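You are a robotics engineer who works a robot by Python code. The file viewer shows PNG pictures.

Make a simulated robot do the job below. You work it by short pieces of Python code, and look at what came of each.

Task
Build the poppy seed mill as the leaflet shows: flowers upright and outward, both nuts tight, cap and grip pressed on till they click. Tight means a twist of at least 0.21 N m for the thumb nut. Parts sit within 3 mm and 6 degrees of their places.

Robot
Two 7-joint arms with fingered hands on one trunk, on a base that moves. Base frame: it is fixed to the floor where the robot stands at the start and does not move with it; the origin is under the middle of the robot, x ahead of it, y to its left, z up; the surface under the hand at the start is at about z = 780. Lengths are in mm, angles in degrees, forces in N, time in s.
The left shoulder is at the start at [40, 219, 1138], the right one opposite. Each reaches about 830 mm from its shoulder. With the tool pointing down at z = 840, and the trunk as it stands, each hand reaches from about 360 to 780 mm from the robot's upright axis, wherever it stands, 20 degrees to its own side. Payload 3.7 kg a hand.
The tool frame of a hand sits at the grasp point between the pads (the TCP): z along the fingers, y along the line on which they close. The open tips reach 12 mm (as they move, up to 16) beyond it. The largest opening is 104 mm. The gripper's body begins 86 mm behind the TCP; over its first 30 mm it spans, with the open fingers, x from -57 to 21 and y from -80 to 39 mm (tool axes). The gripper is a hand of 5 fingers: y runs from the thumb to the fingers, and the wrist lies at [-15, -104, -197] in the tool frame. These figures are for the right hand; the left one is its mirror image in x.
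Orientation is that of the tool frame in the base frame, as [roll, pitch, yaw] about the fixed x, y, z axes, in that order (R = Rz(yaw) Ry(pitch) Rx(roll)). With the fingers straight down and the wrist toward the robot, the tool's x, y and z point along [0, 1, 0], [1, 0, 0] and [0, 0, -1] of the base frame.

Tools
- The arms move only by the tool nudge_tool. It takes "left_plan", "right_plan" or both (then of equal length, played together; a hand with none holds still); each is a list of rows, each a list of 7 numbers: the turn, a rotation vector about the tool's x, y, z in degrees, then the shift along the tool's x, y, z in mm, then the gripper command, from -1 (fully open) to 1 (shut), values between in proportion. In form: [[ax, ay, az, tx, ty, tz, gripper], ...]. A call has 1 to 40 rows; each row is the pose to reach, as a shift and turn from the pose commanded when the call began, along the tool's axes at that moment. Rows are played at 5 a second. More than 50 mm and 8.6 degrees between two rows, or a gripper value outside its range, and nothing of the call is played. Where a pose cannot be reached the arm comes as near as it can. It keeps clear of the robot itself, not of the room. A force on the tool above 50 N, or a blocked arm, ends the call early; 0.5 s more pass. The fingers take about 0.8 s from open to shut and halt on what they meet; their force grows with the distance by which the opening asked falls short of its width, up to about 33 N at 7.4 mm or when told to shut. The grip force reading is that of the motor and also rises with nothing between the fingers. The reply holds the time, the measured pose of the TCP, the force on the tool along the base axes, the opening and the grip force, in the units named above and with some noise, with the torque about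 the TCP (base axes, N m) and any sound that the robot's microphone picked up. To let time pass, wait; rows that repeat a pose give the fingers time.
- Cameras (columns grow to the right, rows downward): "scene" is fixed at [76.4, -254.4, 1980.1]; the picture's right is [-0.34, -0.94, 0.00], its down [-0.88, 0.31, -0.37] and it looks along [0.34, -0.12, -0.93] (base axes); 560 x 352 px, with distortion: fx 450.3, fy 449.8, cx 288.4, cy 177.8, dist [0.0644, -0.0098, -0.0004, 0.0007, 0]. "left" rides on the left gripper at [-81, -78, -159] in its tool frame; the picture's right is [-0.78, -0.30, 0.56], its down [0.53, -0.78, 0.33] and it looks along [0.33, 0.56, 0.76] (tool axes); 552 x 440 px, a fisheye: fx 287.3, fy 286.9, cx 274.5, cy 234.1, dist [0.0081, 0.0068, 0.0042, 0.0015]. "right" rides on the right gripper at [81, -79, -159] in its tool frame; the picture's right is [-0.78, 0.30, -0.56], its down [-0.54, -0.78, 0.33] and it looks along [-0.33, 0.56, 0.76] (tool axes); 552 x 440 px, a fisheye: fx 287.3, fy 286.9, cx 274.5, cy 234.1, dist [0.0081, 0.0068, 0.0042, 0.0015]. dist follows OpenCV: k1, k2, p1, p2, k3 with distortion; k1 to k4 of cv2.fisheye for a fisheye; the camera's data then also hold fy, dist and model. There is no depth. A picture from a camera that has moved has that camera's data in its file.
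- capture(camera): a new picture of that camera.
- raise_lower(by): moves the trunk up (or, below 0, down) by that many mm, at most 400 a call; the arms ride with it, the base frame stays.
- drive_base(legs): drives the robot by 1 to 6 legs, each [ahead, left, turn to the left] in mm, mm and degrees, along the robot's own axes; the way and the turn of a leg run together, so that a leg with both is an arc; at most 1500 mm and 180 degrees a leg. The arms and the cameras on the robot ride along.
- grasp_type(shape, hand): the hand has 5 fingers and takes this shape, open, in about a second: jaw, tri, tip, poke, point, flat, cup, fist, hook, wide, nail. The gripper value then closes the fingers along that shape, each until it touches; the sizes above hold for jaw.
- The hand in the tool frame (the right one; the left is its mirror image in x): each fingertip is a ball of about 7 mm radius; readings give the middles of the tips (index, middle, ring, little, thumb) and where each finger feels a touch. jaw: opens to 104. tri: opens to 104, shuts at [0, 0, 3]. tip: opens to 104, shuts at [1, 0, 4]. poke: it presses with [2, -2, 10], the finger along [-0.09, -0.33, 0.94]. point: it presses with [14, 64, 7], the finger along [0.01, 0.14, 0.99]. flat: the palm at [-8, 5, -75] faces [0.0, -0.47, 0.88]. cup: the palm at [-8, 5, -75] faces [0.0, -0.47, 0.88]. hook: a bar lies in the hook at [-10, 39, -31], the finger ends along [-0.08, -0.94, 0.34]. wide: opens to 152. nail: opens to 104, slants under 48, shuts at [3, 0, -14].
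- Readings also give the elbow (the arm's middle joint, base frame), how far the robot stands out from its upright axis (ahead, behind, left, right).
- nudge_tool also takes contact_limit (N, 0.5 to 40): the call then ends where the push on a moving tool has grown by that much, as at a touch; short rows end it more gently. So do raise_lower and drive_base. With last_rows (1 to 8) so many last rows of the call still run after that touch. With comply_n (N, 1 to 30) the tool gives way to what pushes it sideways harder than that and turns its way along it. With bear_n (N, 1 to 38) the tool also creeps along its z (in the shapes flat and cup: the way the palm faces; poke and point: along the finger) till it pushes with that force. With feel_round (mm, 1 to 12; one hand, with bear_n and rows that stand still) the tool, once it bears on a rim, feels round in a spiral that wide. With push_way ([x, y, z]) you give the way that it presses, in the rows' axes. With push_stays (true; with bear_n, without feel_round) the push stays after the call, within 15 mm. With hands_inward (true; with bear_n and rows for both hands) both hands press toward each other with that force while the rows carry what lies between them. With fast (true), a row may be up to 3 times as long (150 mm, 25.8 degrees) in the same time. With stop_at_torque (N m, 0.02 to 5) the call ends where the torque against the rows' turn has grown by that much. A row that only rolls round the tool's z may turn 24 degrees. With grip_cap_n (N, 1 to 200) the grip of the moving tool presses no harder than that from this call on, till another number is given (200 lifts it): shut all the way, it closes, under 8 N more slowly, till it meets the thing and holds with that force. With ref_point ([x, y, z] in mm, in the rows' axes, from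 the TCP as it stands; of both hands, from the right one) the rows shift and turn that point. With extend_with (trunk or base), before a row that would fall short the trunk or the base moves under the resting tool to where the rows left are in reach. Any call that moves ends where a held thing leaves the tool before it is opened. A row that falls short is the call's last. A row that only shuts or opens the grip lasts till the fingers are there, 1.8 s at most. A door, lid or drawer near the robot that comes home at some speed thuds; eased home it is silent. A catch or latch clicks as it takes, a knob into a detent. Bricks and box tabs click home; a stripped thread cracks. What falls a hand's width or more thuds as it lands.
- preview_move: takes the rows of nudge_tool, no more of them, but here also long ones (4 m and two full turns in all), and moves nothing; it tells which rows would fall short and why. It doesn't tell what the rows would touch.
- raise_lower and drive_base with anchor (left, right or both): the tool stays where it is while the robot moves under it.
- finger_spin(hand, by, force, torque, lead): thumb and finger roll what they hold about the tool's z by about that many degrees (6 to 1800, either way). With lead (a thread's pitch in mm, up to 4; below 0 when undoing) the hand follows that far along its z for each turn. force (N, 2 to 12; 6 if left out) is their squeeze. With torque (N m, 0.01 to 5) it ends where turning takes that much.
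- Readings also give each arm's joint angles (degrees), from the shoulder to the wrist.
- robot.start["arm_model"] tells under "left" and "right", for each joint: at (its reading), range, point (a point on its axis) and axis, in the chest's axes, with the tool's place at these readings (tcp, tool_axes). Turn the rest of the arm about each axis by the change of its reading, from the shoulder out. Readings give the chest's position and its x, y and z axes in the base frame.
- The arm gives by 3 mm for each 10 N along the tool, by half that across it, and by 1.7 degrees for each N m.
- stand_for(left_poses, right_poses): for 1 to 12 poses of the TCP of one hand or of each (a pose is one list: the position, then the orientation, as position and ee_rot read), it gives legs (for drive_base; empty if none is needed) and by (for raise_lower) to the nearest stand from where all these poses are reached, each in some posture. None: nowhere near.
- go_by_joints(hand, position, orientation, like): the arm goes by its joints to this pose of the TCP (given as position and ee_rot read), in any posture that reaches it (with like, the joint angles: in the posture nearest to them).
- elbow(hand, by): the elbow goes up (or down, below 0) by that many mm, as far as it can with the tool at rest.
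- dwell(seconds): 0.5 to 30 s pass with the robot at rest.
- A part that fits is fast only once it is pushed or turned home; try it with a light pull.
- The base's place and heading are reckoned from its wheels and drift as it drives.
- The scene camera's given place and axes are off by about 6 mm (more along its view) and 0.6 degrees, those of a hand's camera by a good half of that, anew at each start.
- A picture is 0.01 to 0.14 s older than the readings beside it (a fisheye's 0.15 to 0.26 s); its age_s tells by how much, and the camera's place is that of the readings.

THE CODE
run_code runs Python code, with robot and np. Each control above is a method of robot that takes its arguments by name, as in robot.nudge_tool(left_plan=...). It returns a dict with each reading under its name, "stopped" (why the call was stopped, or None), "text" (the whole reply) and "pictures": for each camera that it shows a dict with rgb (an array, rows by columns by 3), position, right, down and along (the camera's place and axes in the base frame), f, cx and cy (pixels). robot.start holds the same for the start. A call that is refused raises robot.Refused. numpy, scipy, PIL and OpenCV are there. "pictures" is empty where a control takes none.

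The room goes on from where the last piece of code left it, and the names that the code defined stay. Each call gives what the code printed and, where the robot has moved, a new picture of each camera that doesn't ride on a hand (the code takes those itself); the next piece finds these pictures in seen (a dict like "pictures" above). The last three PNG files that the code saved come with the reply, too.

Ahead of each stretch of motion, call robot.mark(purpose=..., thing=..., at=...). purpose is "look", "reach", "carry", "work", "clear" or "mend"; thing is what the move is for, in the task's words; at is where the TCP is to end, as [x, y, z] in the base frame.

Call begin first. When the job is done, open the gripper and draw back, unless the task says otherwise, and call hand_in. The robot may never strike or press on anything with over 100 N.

Request:
begin()

```text
The code runs in /workdir/runs/start0.
t: 0.0
left_position: [578.2, 37.3, 1071.1]
left_ee_rot: [-179.8, -0.1, 90.1]
left_wrist_force: [0.1, 0.1, -0.3]
left_wrist_torque: [0.04, 0.01, 0.01]
left_grip_width: 103.7
left_gripper_force: 0.2
left_shape: jaw
left_fingertips: [[-6.3, 58.1, 2.8], [11.0, 58.5, 3.6], [28.5, 59.6, -1.0], [43.0, 56.6, -18.2], [0.6, -59.0, 1.8]]
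left_joint angles: [99.3, 19.4, -79.0, 84.1, -116.0, 88.4, -117.4]
left_elbow: [341.4, 304.9, 1191.7]
right_position: [336.5, -355.0, 1079.1]
right_ee_rot: [-179.8, -0.1, 90.1]
right_wrist_force: [0.1, 0.3, 0.4]
right_wrist_torque: [0.01, 0.01, -0.02]
right_grip_width: 103.6
right_gripper_force: 0.0
right_shape: jaw
right_fingertips: [[5.9, 57.9, 2.6], [-11.4, 59.3, 4.1], [-28.0, 59.2, -0.1], [-42.8, 57.3, -19.2], [-0.5, -59.3, 2.0]]
right_joint angles: [5.5, 82.0, 34.8, 133.3, 87.1, -96.9, 38.7]
right_elbow: [57.4, -535.1, 1109.5]
trunk travel left (down, up): [-375.0, 96.0]
robot x, y, heading: [-2.5, 3.0, 0.3]
stands out: [654.0, 360.0, 373.0, 607.0]
chest position: [2.3, -1.8, 1138.5]
chest axes: [[1.0, 0.0, -0.0015], [0.0, 1.0, 0.0016], [0.0015, -0.0016, 1.0]]
at 0 s; pictures: scene
```

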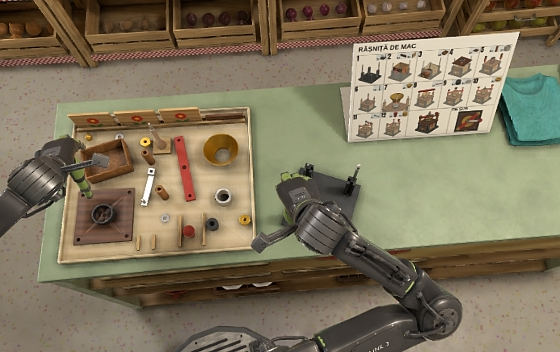

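```python
import numpy as np, cv2
from PIL import Image
print(robot.start.keys())
for k,v in robot.start.items():
    if k not in ('pictures','text'): print(k, v)
pics={}
for c in ['scene','left','right']:
    r=robot.capture(camera=c)
    p=r['pictures'][c]; pics[c]=p
    print(c,{k:v for k,v in p.items() if k!='rgb'})
    Image.fromarray(p['rgb']).resize((p['rgb'].shape[1]*3,p['rgb'].shape[0]*3),Image.LANCZOS).save(c+'.png')
```

```text
dict_keys(['stopped', 'text', 't', 'left_position', 'left_ee_rot', 'left_wrist_force', 'left_wrist_torque', 'left_grip_width', 'left_gripper_force', 'left_shape', 'left_fingertips', 'left_joint angles', 'left_elbow', 'right_position', 'right_ee_rot', 'right_wrist_force', 'right_wrist_torque', 'right_grip_width', 'right_gripper_force', 'right_shape', 'right_fingertips', 'right_joint angles', 'right_elbow', 'trunk travel left (down, up)', 'robot x, y, heading', 'stands out', 'chest position', 'chest axes', 'pictures', 'arm_model'])
stopped None
t 0.0
left_position [578.2, 37.3, 1071.1]
left_ee_rot [-179.8, -0.1, 90.1]
left_wrist_force [0.1, 0.1, -0.3]
left_wrist_torque [0.04, 0.01, 0.01]
left_grip_width 103.7
left_gripper_force 0.2
left_shape jaw
left_fingertips [[-6.3, 58.1, 2.8], [11.0, 58.5, 3.6], [28.5, 59.6, -1.0], [43.0, 56.6, -18.2], [0.6, -59.0, 1.8]]
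left_joint angles [99.3, 19.4, -79.0, 84.1, -116.0, 88.4, -117.4]
left_elbow [341.4, 304.9, 1191.7]
right_position [336.5, -355.0, 1079.1]
right_ee_rot [-179.8, -0.1, 90.1]
right_wrist_force [0.1, 0.3, 0.4]
right_wrist_torque [0.01, 0.01, -0.02]
right_grip_width 103.6
right_gripper_force 0.0
right_shape jaw
right_fingertips [[5.9, 57.9, 2.6], [-11.4, 59.3, 4.1], [-28.0, 59.2, -0.1], [-42.8, 57.3, -19.2], [-0.5, -59.3, 2.0]]
right_joint angles [5.5, 82.0, 34.8, 133.3, 87.1, -96.9, 38.7]
right_elbow [57.4, -535.1, 1109.5]
trunk travel left (down, up) [-375.0, 96.0]
robot x, y, heading [-2.5, 3.0, 0.3]
stands out [654.0, 360.0, 373.0, 607.0]
chest position [2.3, -1.8, 1138.5]
chest axes [[1.0, 0.0, -0.0015], [0.0, 1.0, 0.0016], [0.0015, -0.0016, 1.0]]
arm_model {'left': {'at': [99.31, 19.35, -78.96, 84.1, -115.99, 88.43, -117.43], 'range': [[-66.0, 170.0], [-23.0, 147.0], [-147.0, 147.0], [2.0, 144.0], [-164.0, 164.0], [-115.0, 115.0], [-172.0, 172.0]], 'point': [[38.3, 152.4, 0.4], [38.3, 220.9, 0.3], [126.8, 252.5, 14.9], [339.3, 307.6, 53.9], [393.2, 233.0, 80.6], [469.6, 56.5, 132.0], [502.8, 56.4, 88.1]], 'axis': [[0.0, -1.0, 0.0016], [-0.1634, 0.0016, 0.9866], [-0.9308, -0.3316, -0.1536], [0.2229, -0.1822, -0.9577], [-0.3837, 0.8867, -0.258], [0.7078, 0.4618, 0.5345], [-0.6034, 0.0018, 0.7974]], 'slides': [False, False, False, False, False, False, False], 'tcp': [574.4, 41.0, -65.0], 'tool_axes': [[0.0001, 1.0, -0.0022], [1.0, -0.0001, 0.002], [0.002, -0.0022, -1.0]]}, 'right': {'at': [5.51, 81.97, 34.84, 133.27, 87.08, -96.93, 38.66], 'range': [[-66.0, 170.0], [-23.0, 147.0], [-147.0, 147.0], [2.0, 144.0], [-164.0, 164.0], [-115.0, 115.0], [-172.0, 172.0]], 'point': [[38.3, -148.8, 0.9], [38.3, -217.3, 1.0], [39.6, -311.6, -12.1], [57.8, -533.1, -29.8], [119.5, -490.3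, 29.8], [228.1, -366.6, 141.8], [261.3, -366.7, 97.9]], 'axis': [[0.0, -1.0, 0.0016], [-0.9952, -0.0002, -0.0976], [0.0136, -0.9904, -0.1375], [-0.6479, -0.1135, 0.7533], [0.5452, 0.6215, 0.5626], [0.4983, -0.78, 0.3787], [0.6034, -0.0017, -0.7974]], 'slides': [False, False, False, False, False, False, False], 'tcp': [332.9, -352.0, -55.3], 'tool_axes': [[-0.0002, 1.0, -0.0022], [1.0, 0.0002, 0.002], [0.002, -0.0022, -1.0]]}}
scene {'position': array([  76.4, -254.4, 1980.1]), 'right': array([-0.3374, -0.9414,  0.    ]), 'down': array([-0.8762,  0.3141, -0.3655]), 'along': array([ 0.3441, -0.1233, -0.9308]), 'f': 450.3, 'cx': 288.4, 'cy': 177.8, 'fy': 449.8, 'dist': array([ 0.0644, -0.0098, -0.0004,  0.0007,  0.    ]), 'model': 'radial', 'age_s': 0.121}
left {'position': array([ 499.9,  -43.5, 1229. ]), 'right': array([-0.2964, -0.7751, -0.558 ]), 'down': array([-0.7772,  0.5353, -0.3307]), 'along': array([ 0.555 ,  0.3357, -0.7611]), 'f': 287.3, 'cx': 274.5, 'cy': 234.1, 'fy': 286.9, 'dist': array([0.0081, 0.0068, 0.0042, 0.0015]), 'model': 'fisheye', 'age_s': 0.23}
right {'position': array([ 258.2, -274.7, 1238.1]), 'right': array([ 0.2959, -0.777 ,  0.5557]), 'down': array([-0.7769, -0.5342, -0.3334]), 'along': array([ 0.5558, -0.3331, -0.7616]), 'f': 287.3, 'cx': 274.5, 'cy': 234.1, 'fy': 286.9, 'dist': array([0.0081, 0.0068, 0.0042, 0.0015]), 'model': 'fisheye', 'age_s': 0.231}
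at 0 s; pictures: scene.png, left.png, right.png
```

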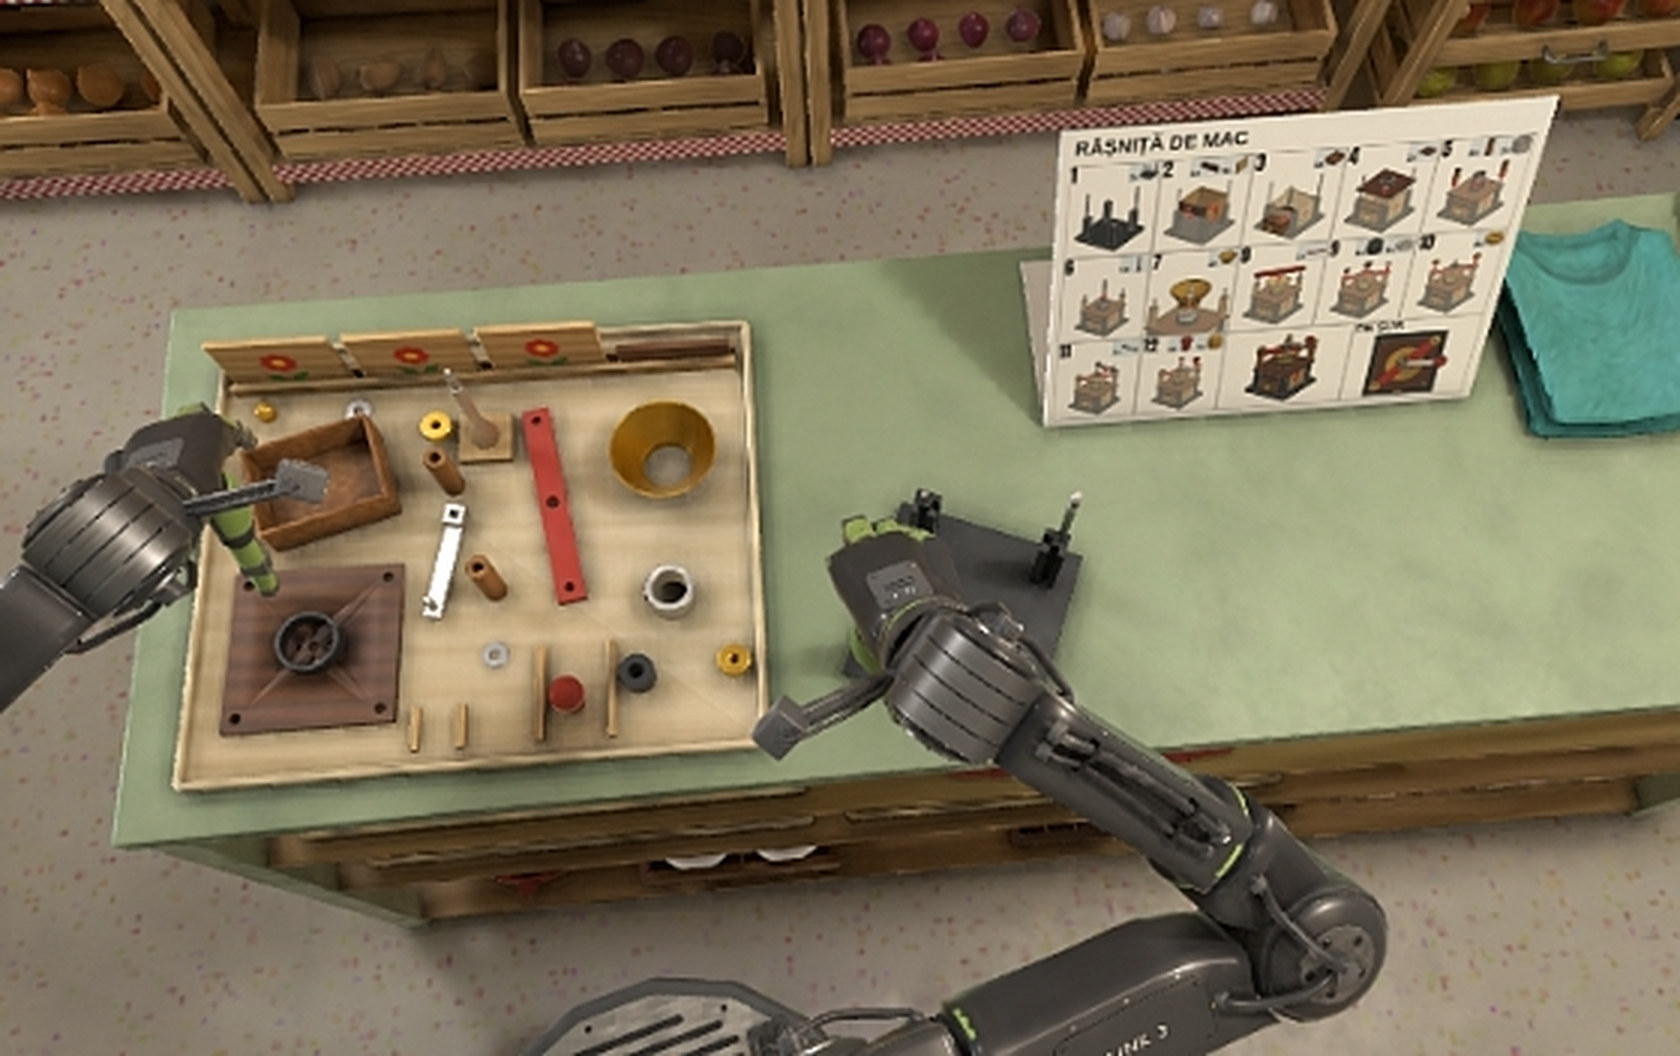

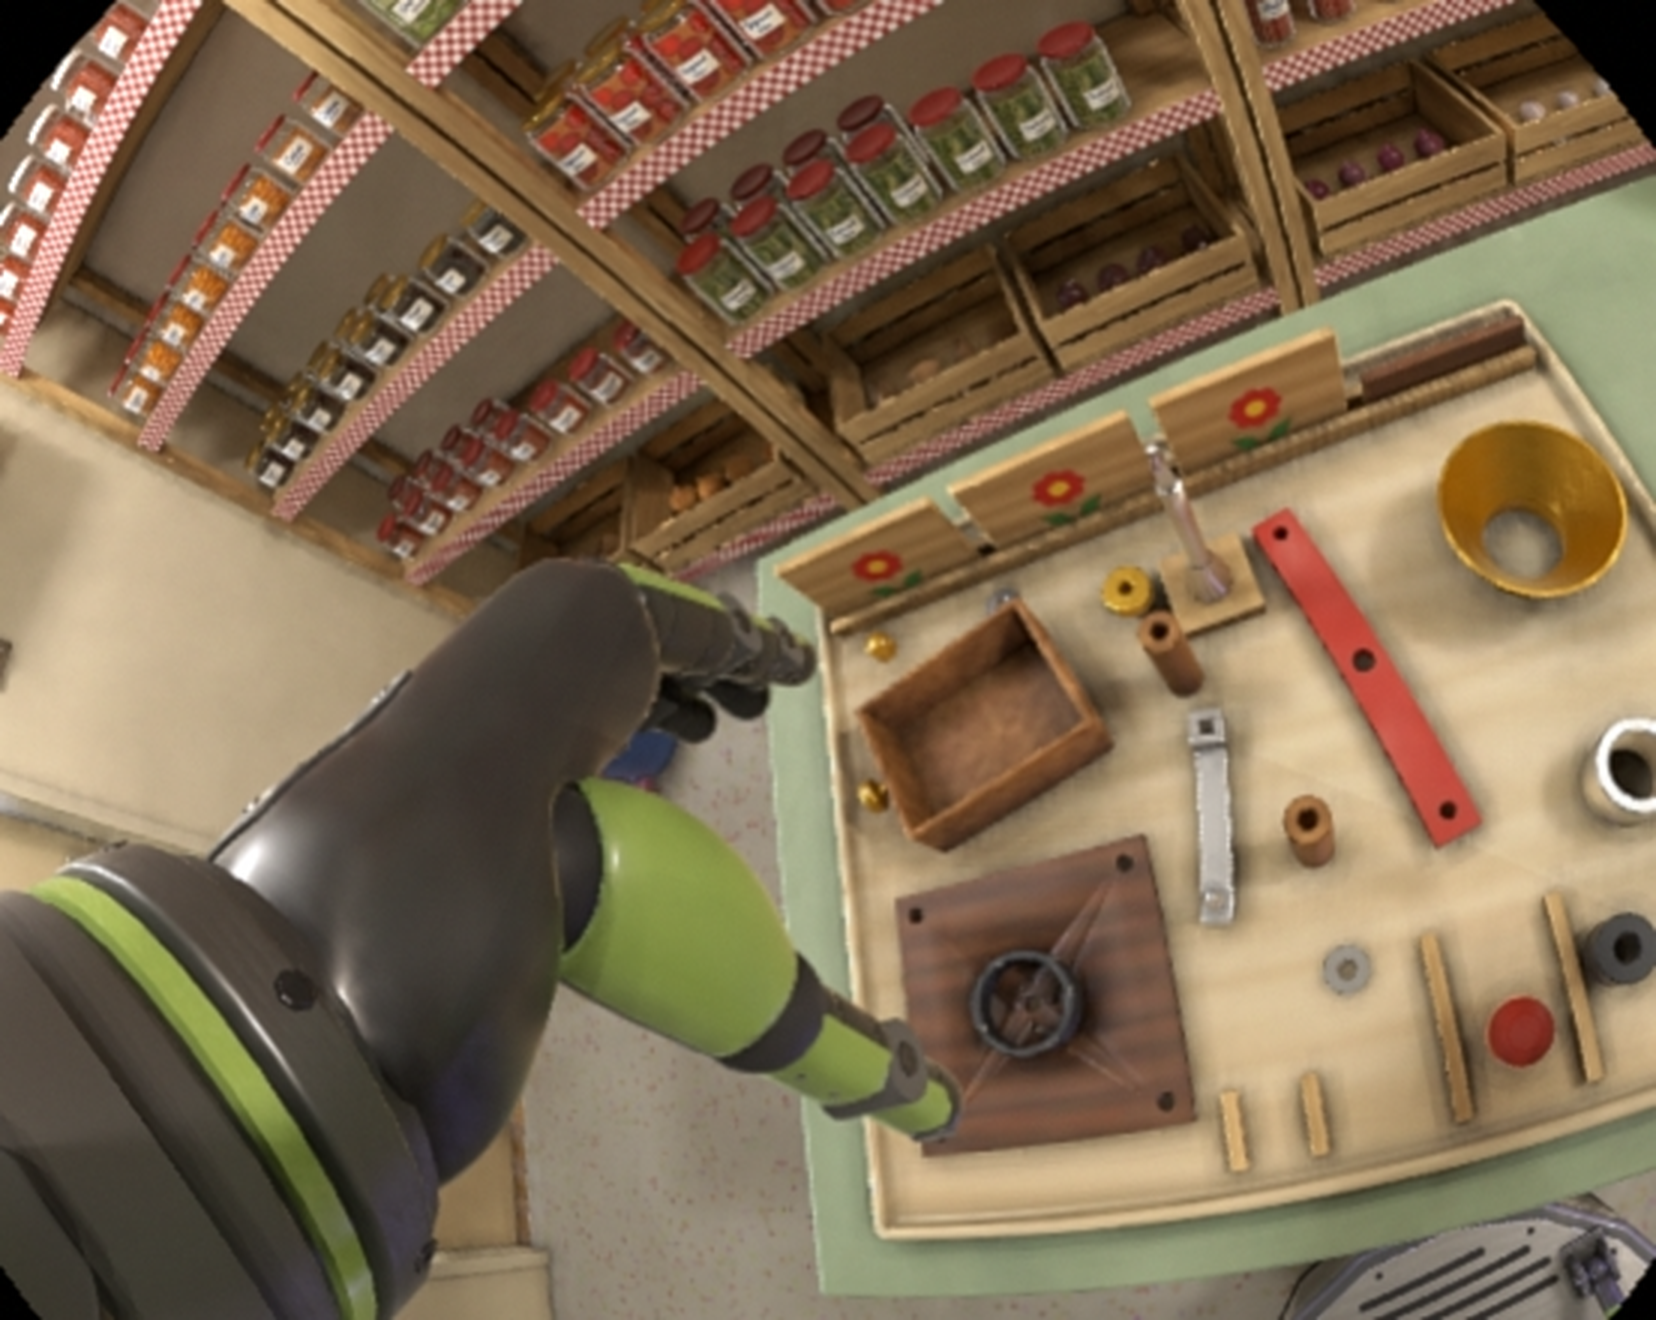

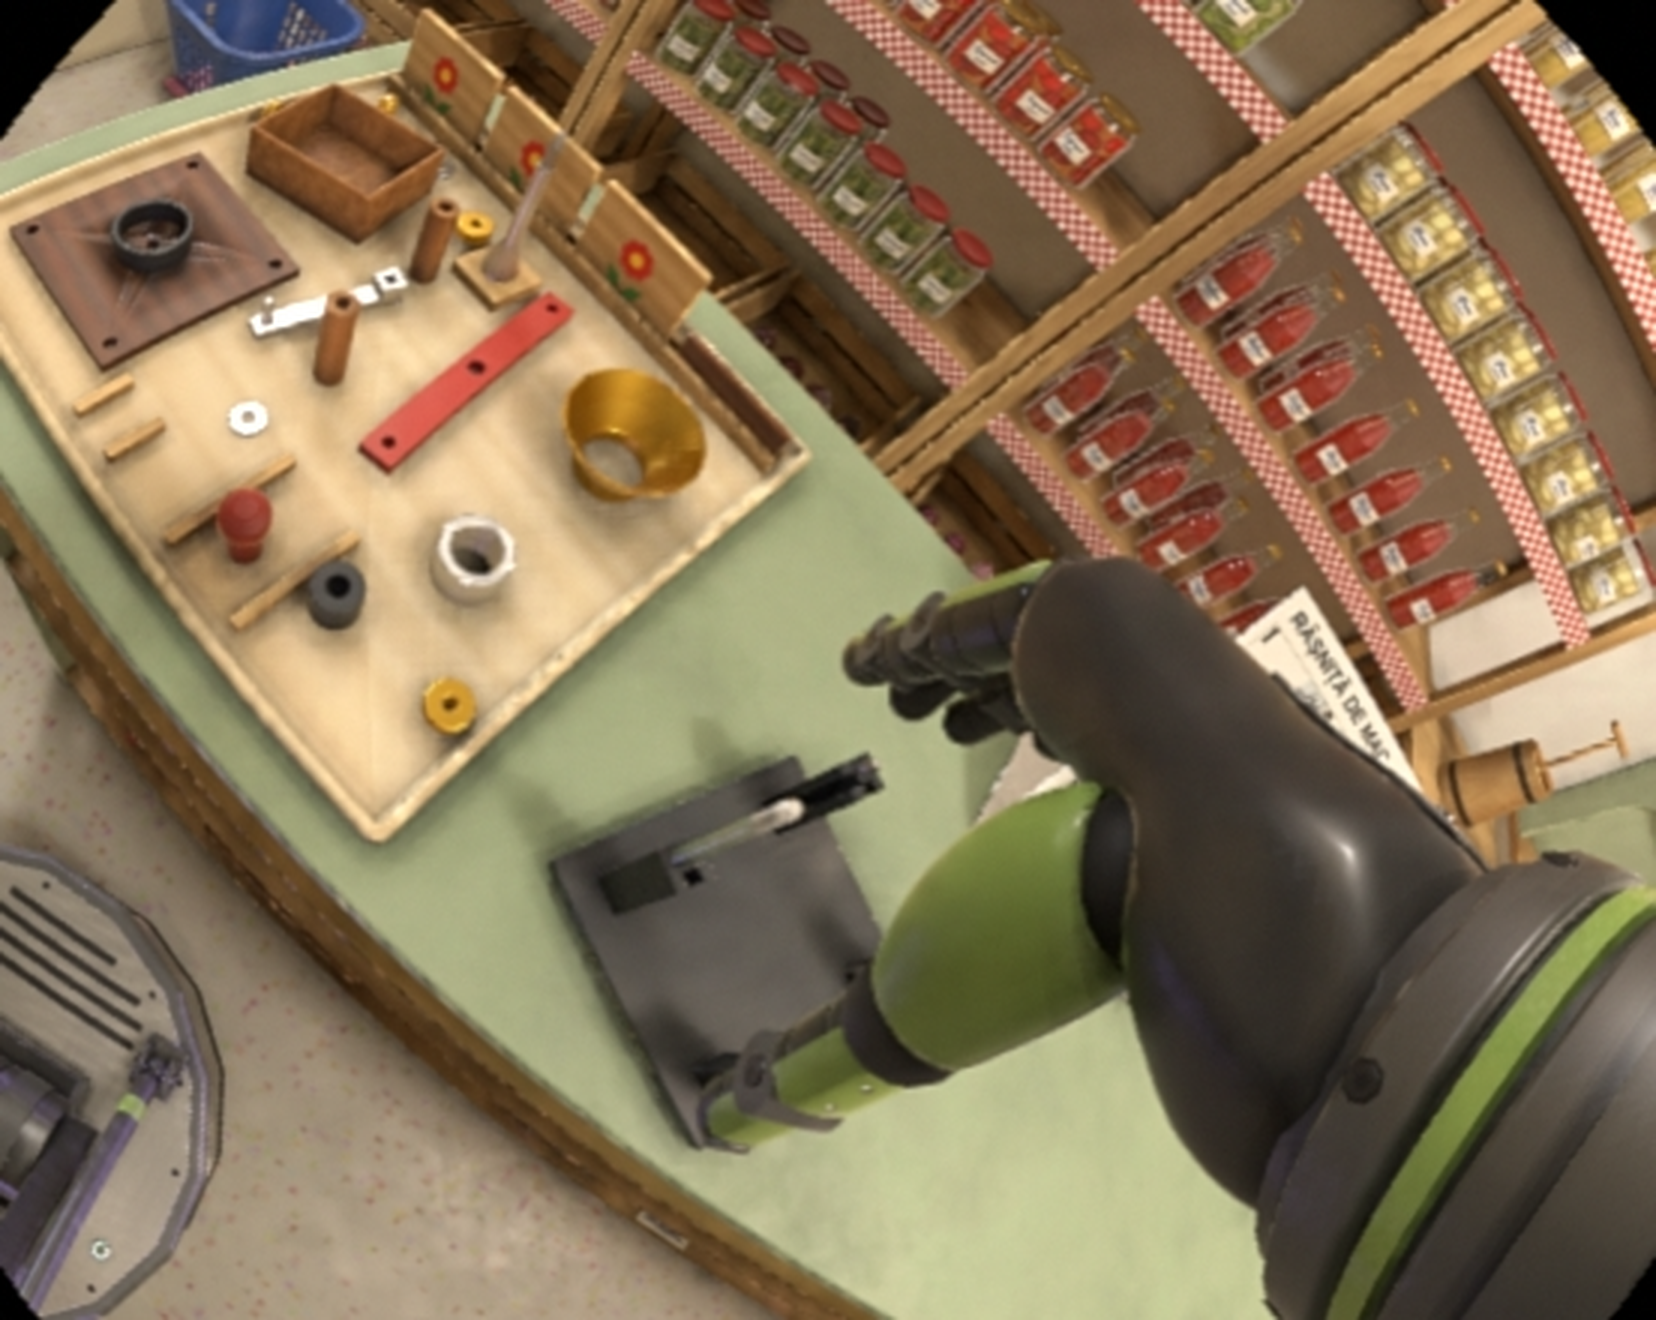

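```python
from scipy.spatial.transform import Rotation as Rot
from PIL import ImageDraw
import pickle, time
np.set_printoptions(precision=2, suppress=True, linewidth=160)
def cap(c,n=1):
    acc=None
    for i in range(n):
        r=robot.capture(camera=c); p=r['pictures'][c]
        acc=p['rgb'].astype(float) if acc is None else acc+p['rgb']
    p=dict(p); p['rgb']=np.clip(acc/n+0.5,0,255).astype(np.uint8); p['name']=c
    p['r']={k:v for k,v in r.items() if k not in('pictures',)}
    return p
def camR(p): return np.array([p['right'],p['down'],p['along']],float)
def proj(p,P):
    P=np.atleast_2d(np.array(P,float)); Q=(P-p['position'])@camR(p).T
    d=p['dist']
    if p['model']=='fisheye':
        r=np.hypot(Q[:,0],Q[:,1]); th=np.arctan2(r,Q[:,2])
        td=th*(1+d[0]*th**2+d[1]*th**4+d[2]*th**6+d[3]*th**8)
        s=td/np.maximum(r,1e-9); x=Q[:,0]*s;y=Q[:,1]*s
    else:
        a=Q[:,0]/Q[:,2];b=Q[:,1]/Q[:,2];r2=a*a+b*b
        k=1+d[0]*r2+d[1]*r2**2+d[4]*r2**3
        x=a*k+2*d[2]*a*b+d[3]*(r2+2*a*a); y=b*k+d[2]*(r2+2*b*b)+2*d[3]*a*b
    return np.stack([p['f']*x+p['cx'],p['fy']*y+p['cy']],1)
def ray(p,uv):
    u,v=uv; x=(u-p['cx'])/p['f']; y=(v-p['cy'])/p['fy']; d=p['dist']
    if p['model']=='fisheye':
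        td=np.hypot(x,y); th=td
        for i in range(20): th=td/(1+d[0]*th**2+d[1]*th**4+d[2]*th**6+d[3]*th**8)
        q=np.array([np.sin(th)*x/max(td,1e-9),np.sin(th)*y/max(td,1e-9),np.cos(th)])
    else:
        a,b=x,y
        for i in range(20):
            r2=a*a+b*b;k=1+d[0]*r2+d[1]*r2**2+d[4]*r2**3
            a,b=(x-2*d[2]*a*b-d[3]*(r2+2*a*a))/k,(y-d[2]*(r2+2*b*b)-2*d[3]*a*b)/k
        q=np.array([a,b,1.]);q/=np.linalg.norm(q)
    return camR(p).T@q
def onz(p,uv,z):
    d=ray(p,uv); o=np.array(p['position'],float); return o+d*(z-o[2])/d[2]
def tri(*obs):
    A=np.zeros((3,3));b=np.zeros(3)
    for p,uv in obs:
        d=ray(p,uv);M=np.eye(3)-np.outer(d,d);A+=M;b+=M@p['position']
    X=np.linalg.solve(A,b)
    return X,[float(np.round(np.linalg.norm(proj(p,X)[0]-uv),2)) for p,uv in obs]
def crop(p,box,s,name,grid=10,pts=None,gamma=1.0,lines=None):
    x0,y0,x1,y1=[int(round(b)) for b in box]
    rgb=p['rgb']
    if gamma!=1: rgb=(255*(rgb/255.)**gamma).astype(np.uint8)
    im=Image.fromarray(rgb).crop((x0,y0,x1,y1)).resize(((x1-x0)*s,(y1-y0)*s),Image.BICUBIC)
    dr=ImageDraw.Draw(im)
    T=lambda u,v:((u-x0+0.5)*s,(v-y0+0.5)*s)
    if grid:
        for x in range((x0//grid+1)*grid,x1,grid):
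            X=T(x,0)[0];dr.line([(X,0),(X,8)],fill=(0,255,255));dr.text((X+2,8),str(x),fill=(0,255,255))
        for y in range((y0//grid+1)*grid,y1,grid):
            Y=T(0,y)[1];dr.line([(0,Y),(8,Y)],fill=(0,255,255));dr.text((10,Y-5),str(y),fill=(0,255,255))
        for x in range((x0//grid+1)*grid,x1,grid):
            for y in range((y0//grid+1)*grid,y1,grid):
                X,Y=T(x,y);dr.ellipse([X-1,Y-1,X+1,Y+1],fill=(0,255,255))
    if pts is not None and len(pts):
        for u,v in proj(p,pts):
            X,Y=T(u,v);dr.line([(X-5,Y),(X+5,Y)],fill=(255,0,255));dr.line([(X,Y-5),(X,Y+5)],fill=(255,0,255))
    if lines is not None:
        for L in lines:
            L=np.array(L,float); LL=np.concatenate([np.linspace(L[i],L[i+1],6) for i in range(len(L)-1)])
            dr.line([T(u,v) for u,v in proj(p,LL)],fill=(255,0,255))
    if name: im.save(name)
    return im
S0=cap('scene',12);L0=cap('left',8);R0=cap('right',8)
print(S0['r']['t'],R0['r']['t'])
crop(S0,(340,28,524,146),9,'a.png',grid=0)
crop(S0,(50,100,265,270),7,'b.png')
```

```text
Traceback (most recent call last):
  File "code2", line 73, in <module>
    print(S0['r']['t'],R0['r']['t'])
          ~~~~~~~^^^^^
KeyError: 't'
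at 0 s; pictures: none, as the robot has not moved
```

```python
print(S0['r'])
crop(S0,(340,28,524,146),9,'a.png',grid=0)
crop(S0,(50,100,265,270),7,'b.png')
```

```text
{'stopped': None, 'text': 'taken', 'taken': ''}
at 0 s; pictures: a.png, b.png
```

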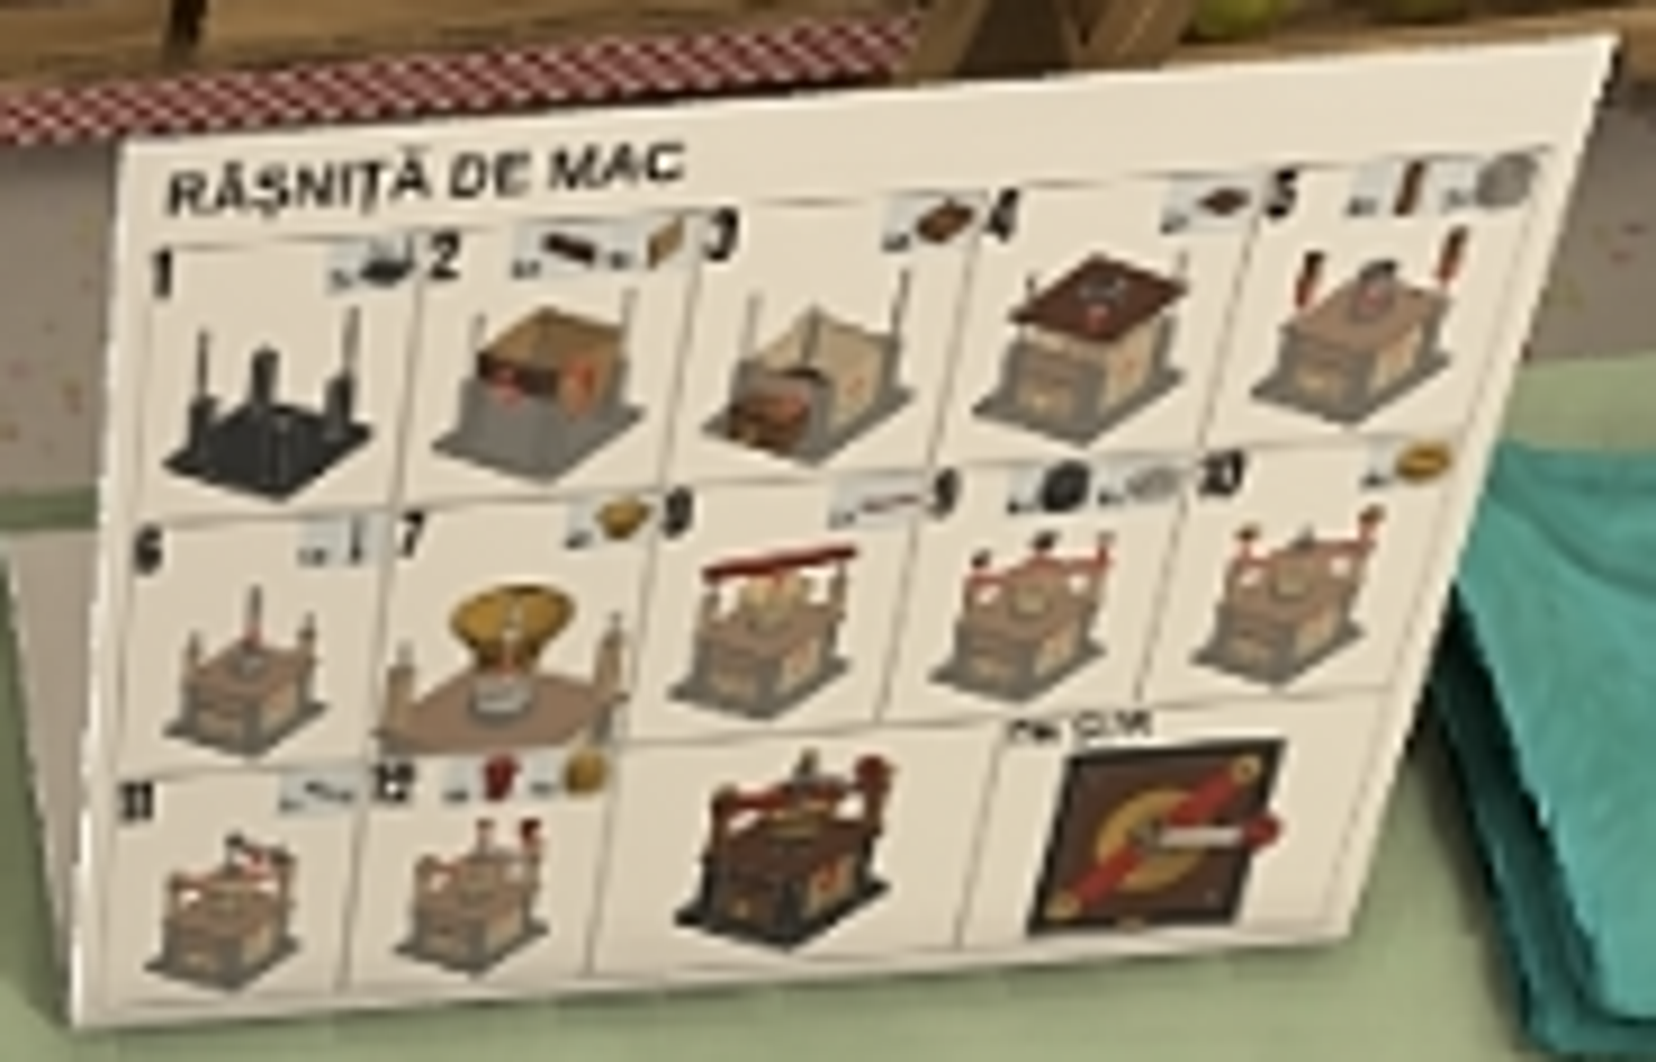

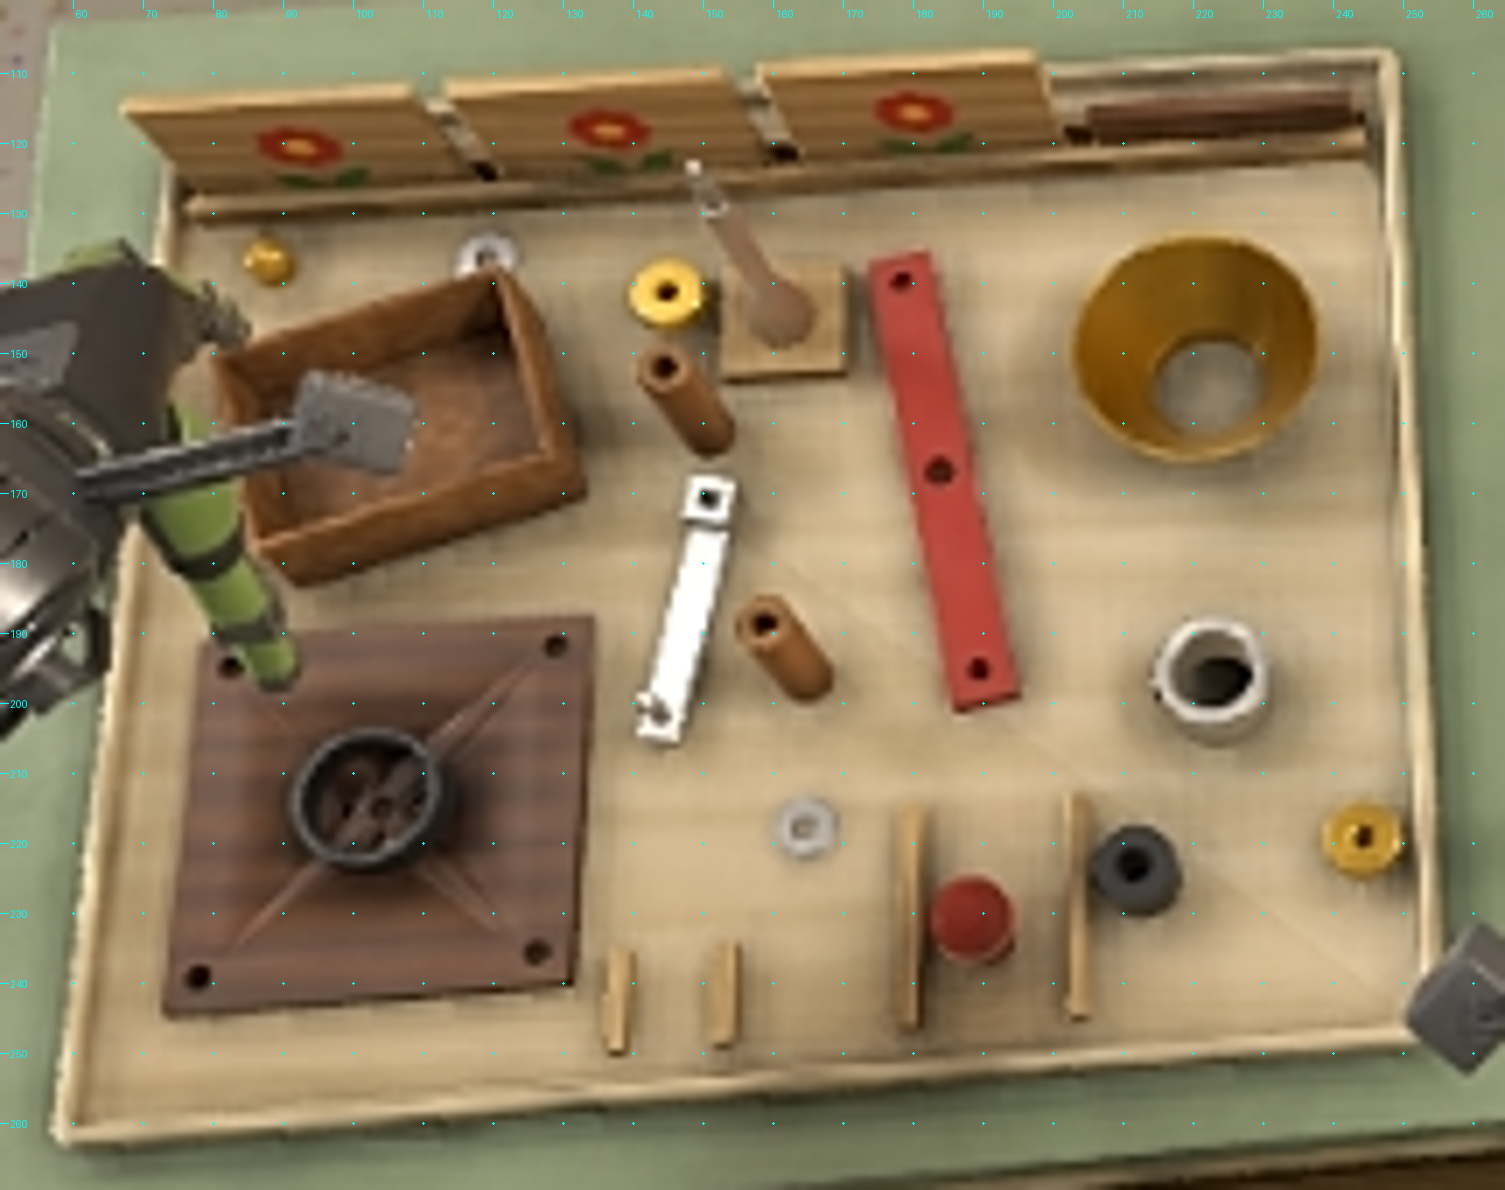

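```python
crop(L0,(250,90,552,420),4,'a.png',grid=20)
crop(R0,(0,0,280,290),5,'b.png',grid=20)
crop(R0,(170,230,310,390),8,'c.png',gamma=0.6)
```

```text
at 0 s; pictures: a.png, b.png, c.png
```

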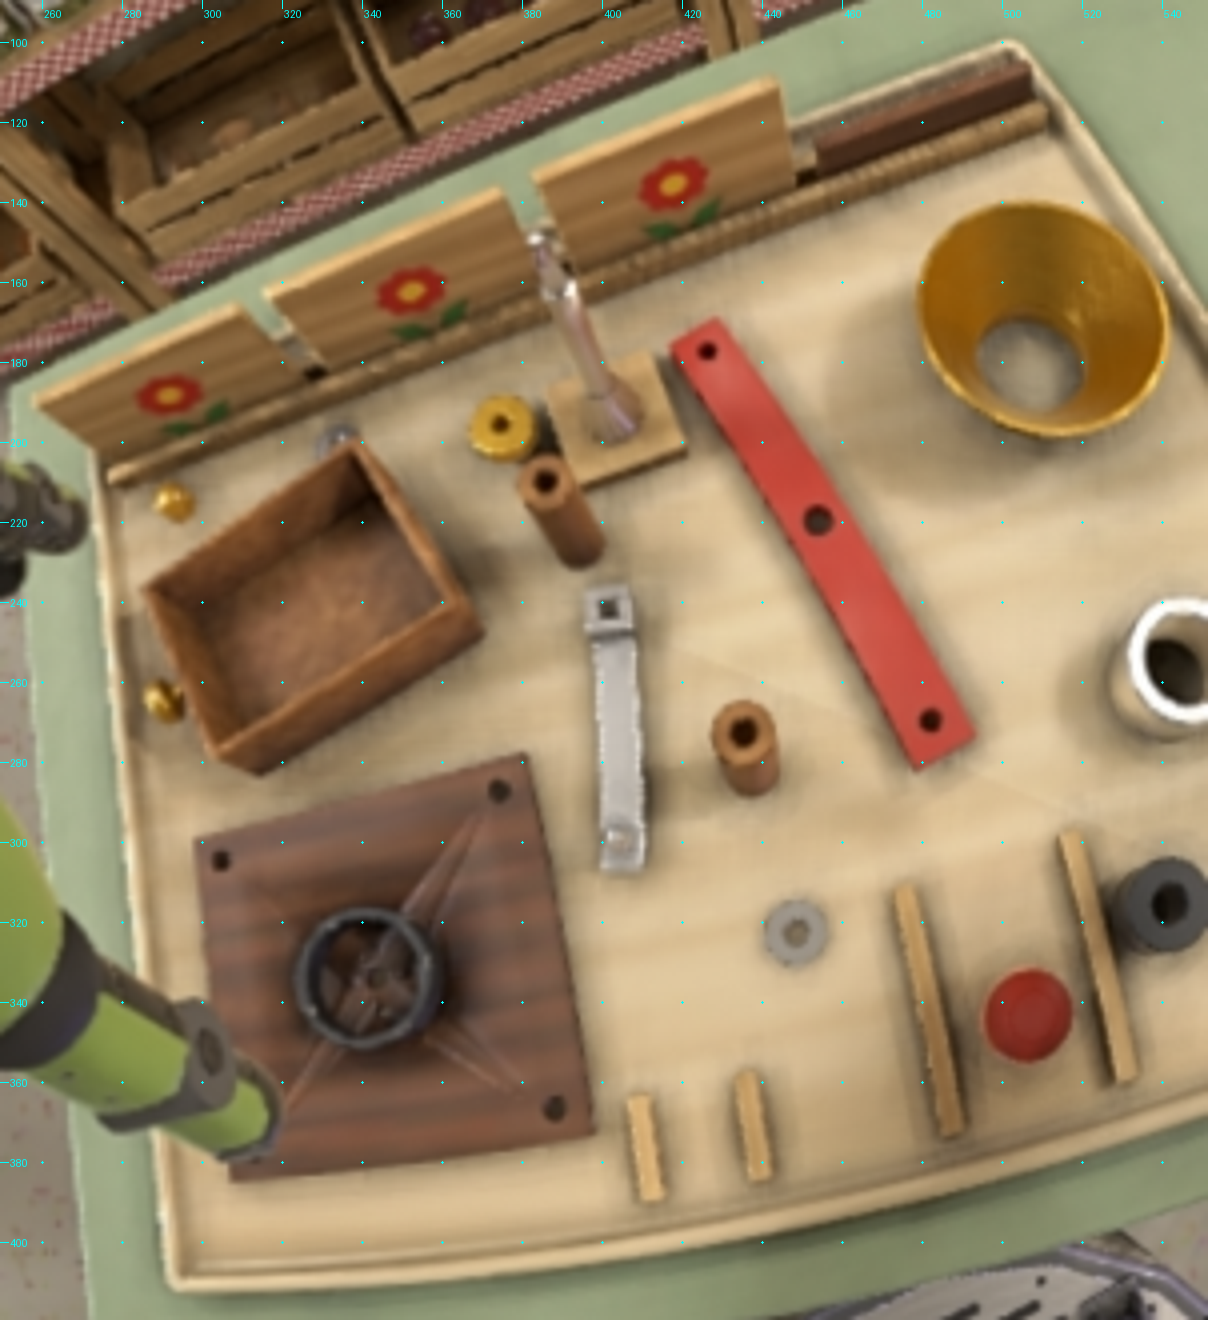

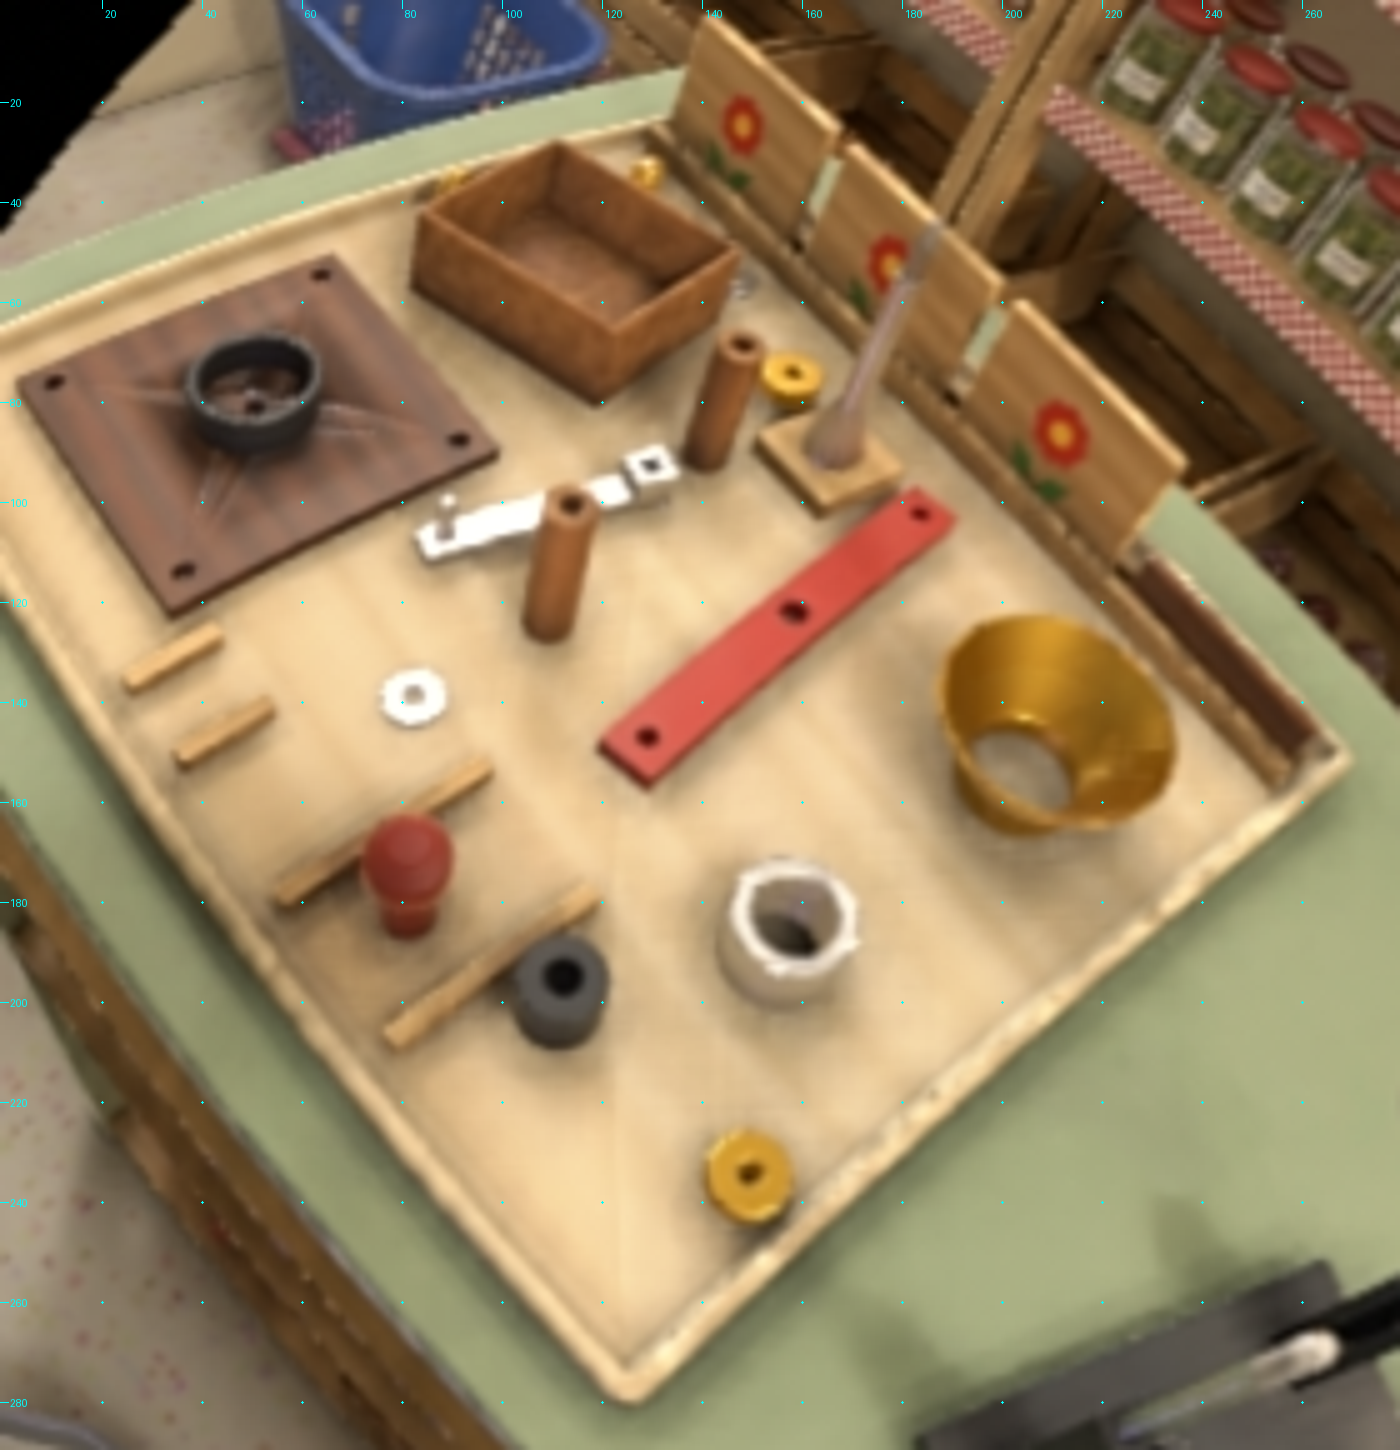

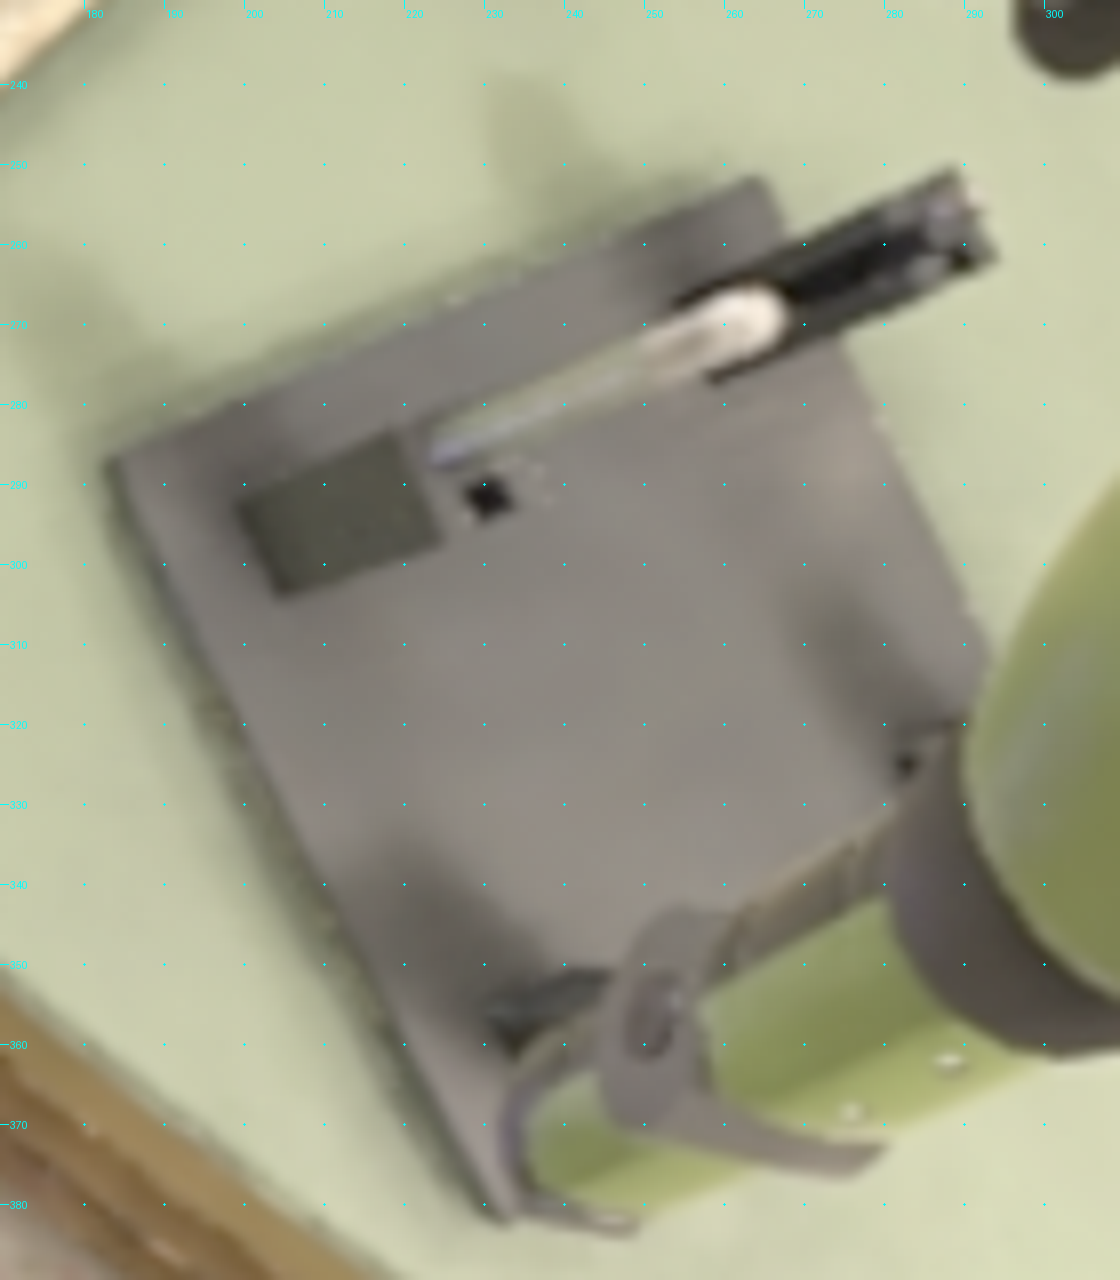

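```python
def cv(XY,box,s): return np.array([XY[0]/s+box[0]-0.5,XY[1]/s+box[1]-0.5])
raw={
'br_far':((901,280),(708,351),(920,513)),
'br_mid':((939,471),(818,520),(793,611)),
'br_near':((979,668),(930,720),(647,737)),
'tp_fr':((555,644),(499,791),(459,440)),
'tp_nr':((537,951),(554,1108),(183,570)),
'tp_fl':((231,665),(221,860),(320,274)),
'tp_nl':((198,976),None,(54,382)),
'sp1':((664,366),(546,481),(743,344)),
'sp2':((765,622),(743,732),(571,503)),
'nut1':((667,291),(500,424),(793,372)),
'nut2':((1364,836),None,(750,1173)),
'blk':((1133,865),(1169,903),(563,976)),
'wash':((805,827),(796,932),(413,696)),
'crhub':((709,497),(609,608),(652,465)),
'fl1':((298,147),(169,394),(743,126)),
'fl2':((608,130),(411,291),(890,265)),
'fl3':((913,112),(673,184),(1060,434)),
}
OBS=[]
PICS={'S0':S0,'L0':L0,'R0':R0}
for k,(s,l,r) in raw.items():
    o=[]
    if s: o.append(('S0',cv(s,(50,100),7)))
    if l: o.append(('L0',cv(l,(250,90),4)))
    if r: o.append(('R0',cv(r,(0,0),5)))
    for a,b in o: OBS.append((a,k,b))
    print(k,*tri(*[(PICS[a],b) for a,b in o]))
for uv in [(348,142),(490,132),(340,87),(37,281),(58,103),(559,233),(560,66)]:
    print(uv,onz(S0,uv,780))
for uv in [(354,43.5),(519.5,32)]:
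    print([onz(S0,uv,z) for z in (950,1000,1050)])
for xy in [(112,458),(765,175),(510,1222)]:
    print(onz(R0,cv(xy,(170,230),8),788))
print(onz(S0,(360.5,185),788))
```

```text
br_far [ 740.1  -149.76  788.89] [0.37, 1.33, 1.5]
br_mid [ 650.53 -142.16  788.81] [0.33, 1.2, 1.39]
br_near [ 562.03 -134.86  787.  ] [0.24, 1.44, 1.23]
tp_fr [627.97  21.42 788.26] [0.29, 1.78, 0.99]
tp_nr [505.98  54.29 789.69] [0.44, 1.31, 0.54]
tp_fl [659.17 140.82 793.04] [0.52, 1.37, 0.52]
tp_nl [539.84 174.97 790.06] [0.32, 0.39]
sp1 [701.93 -57.45 847.01] [0.24, 1.83, 1.49]
sp2 [584.2  -68.5  846.22] [0.22, 1.59, 1.22]
nut1 [764.62 -56.79 794.47] [0.48, 1.64, 1.32]
nut2 [ 446.34 -260.03  779.61] [0.86, 1.4]
blk [ 458.02 -172.06  801.06] [0.67, 1.08, 1.52]
wash [522.48 -52.94 782.57] [0.22, 1.29, 0.91]
crhub [665.88 -52.43 797.18] [0.08, 1.69, 1.28]
fl1 [854.58  61.1  833.74] [0.48, 1.7, 1.24]
fl2 [821.93 -57.75 833.21] [0.54, 1.64, 1.35]
fl3 [ 791.35 -177.68  830.12] [0.65, 1.36, 1.68]
(348, 142) [ 567.66 -617.21  780.  ]
(490, 132) [  456.34 -1020.21   780.  ]
(340, 87) [ 750.84 -665.82  780.  ]
(37, 281) [469.29 293.7  780.  ]
(58, 103) [981.83 157.97 780.  ]
(559, 233) [  126.43 -1040.59   780.  ]
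(560, 66) [  586.47 -1327.08   780.  ]
[array([ 771.5 , -695.84,  950.  ]), array([ 737.76, -674.41, 1000.  ]), array([ 704.02, -652.98, 1050.  ])]
[array([  648.33, -1133.05,   950.  ]), array([  620.57, -1090.41,  1000.  ]), array([  592.81, -1047.76,  1050.  ])]
[ 395.81 -354.16  788.  ]
[ 539.15 -465.98  788.  ]
[ 286.73 -497.42  788.  ]
[ 427.9 -596.4  788. ]
at 0 s; pictures: none, as the robot has not moved
```

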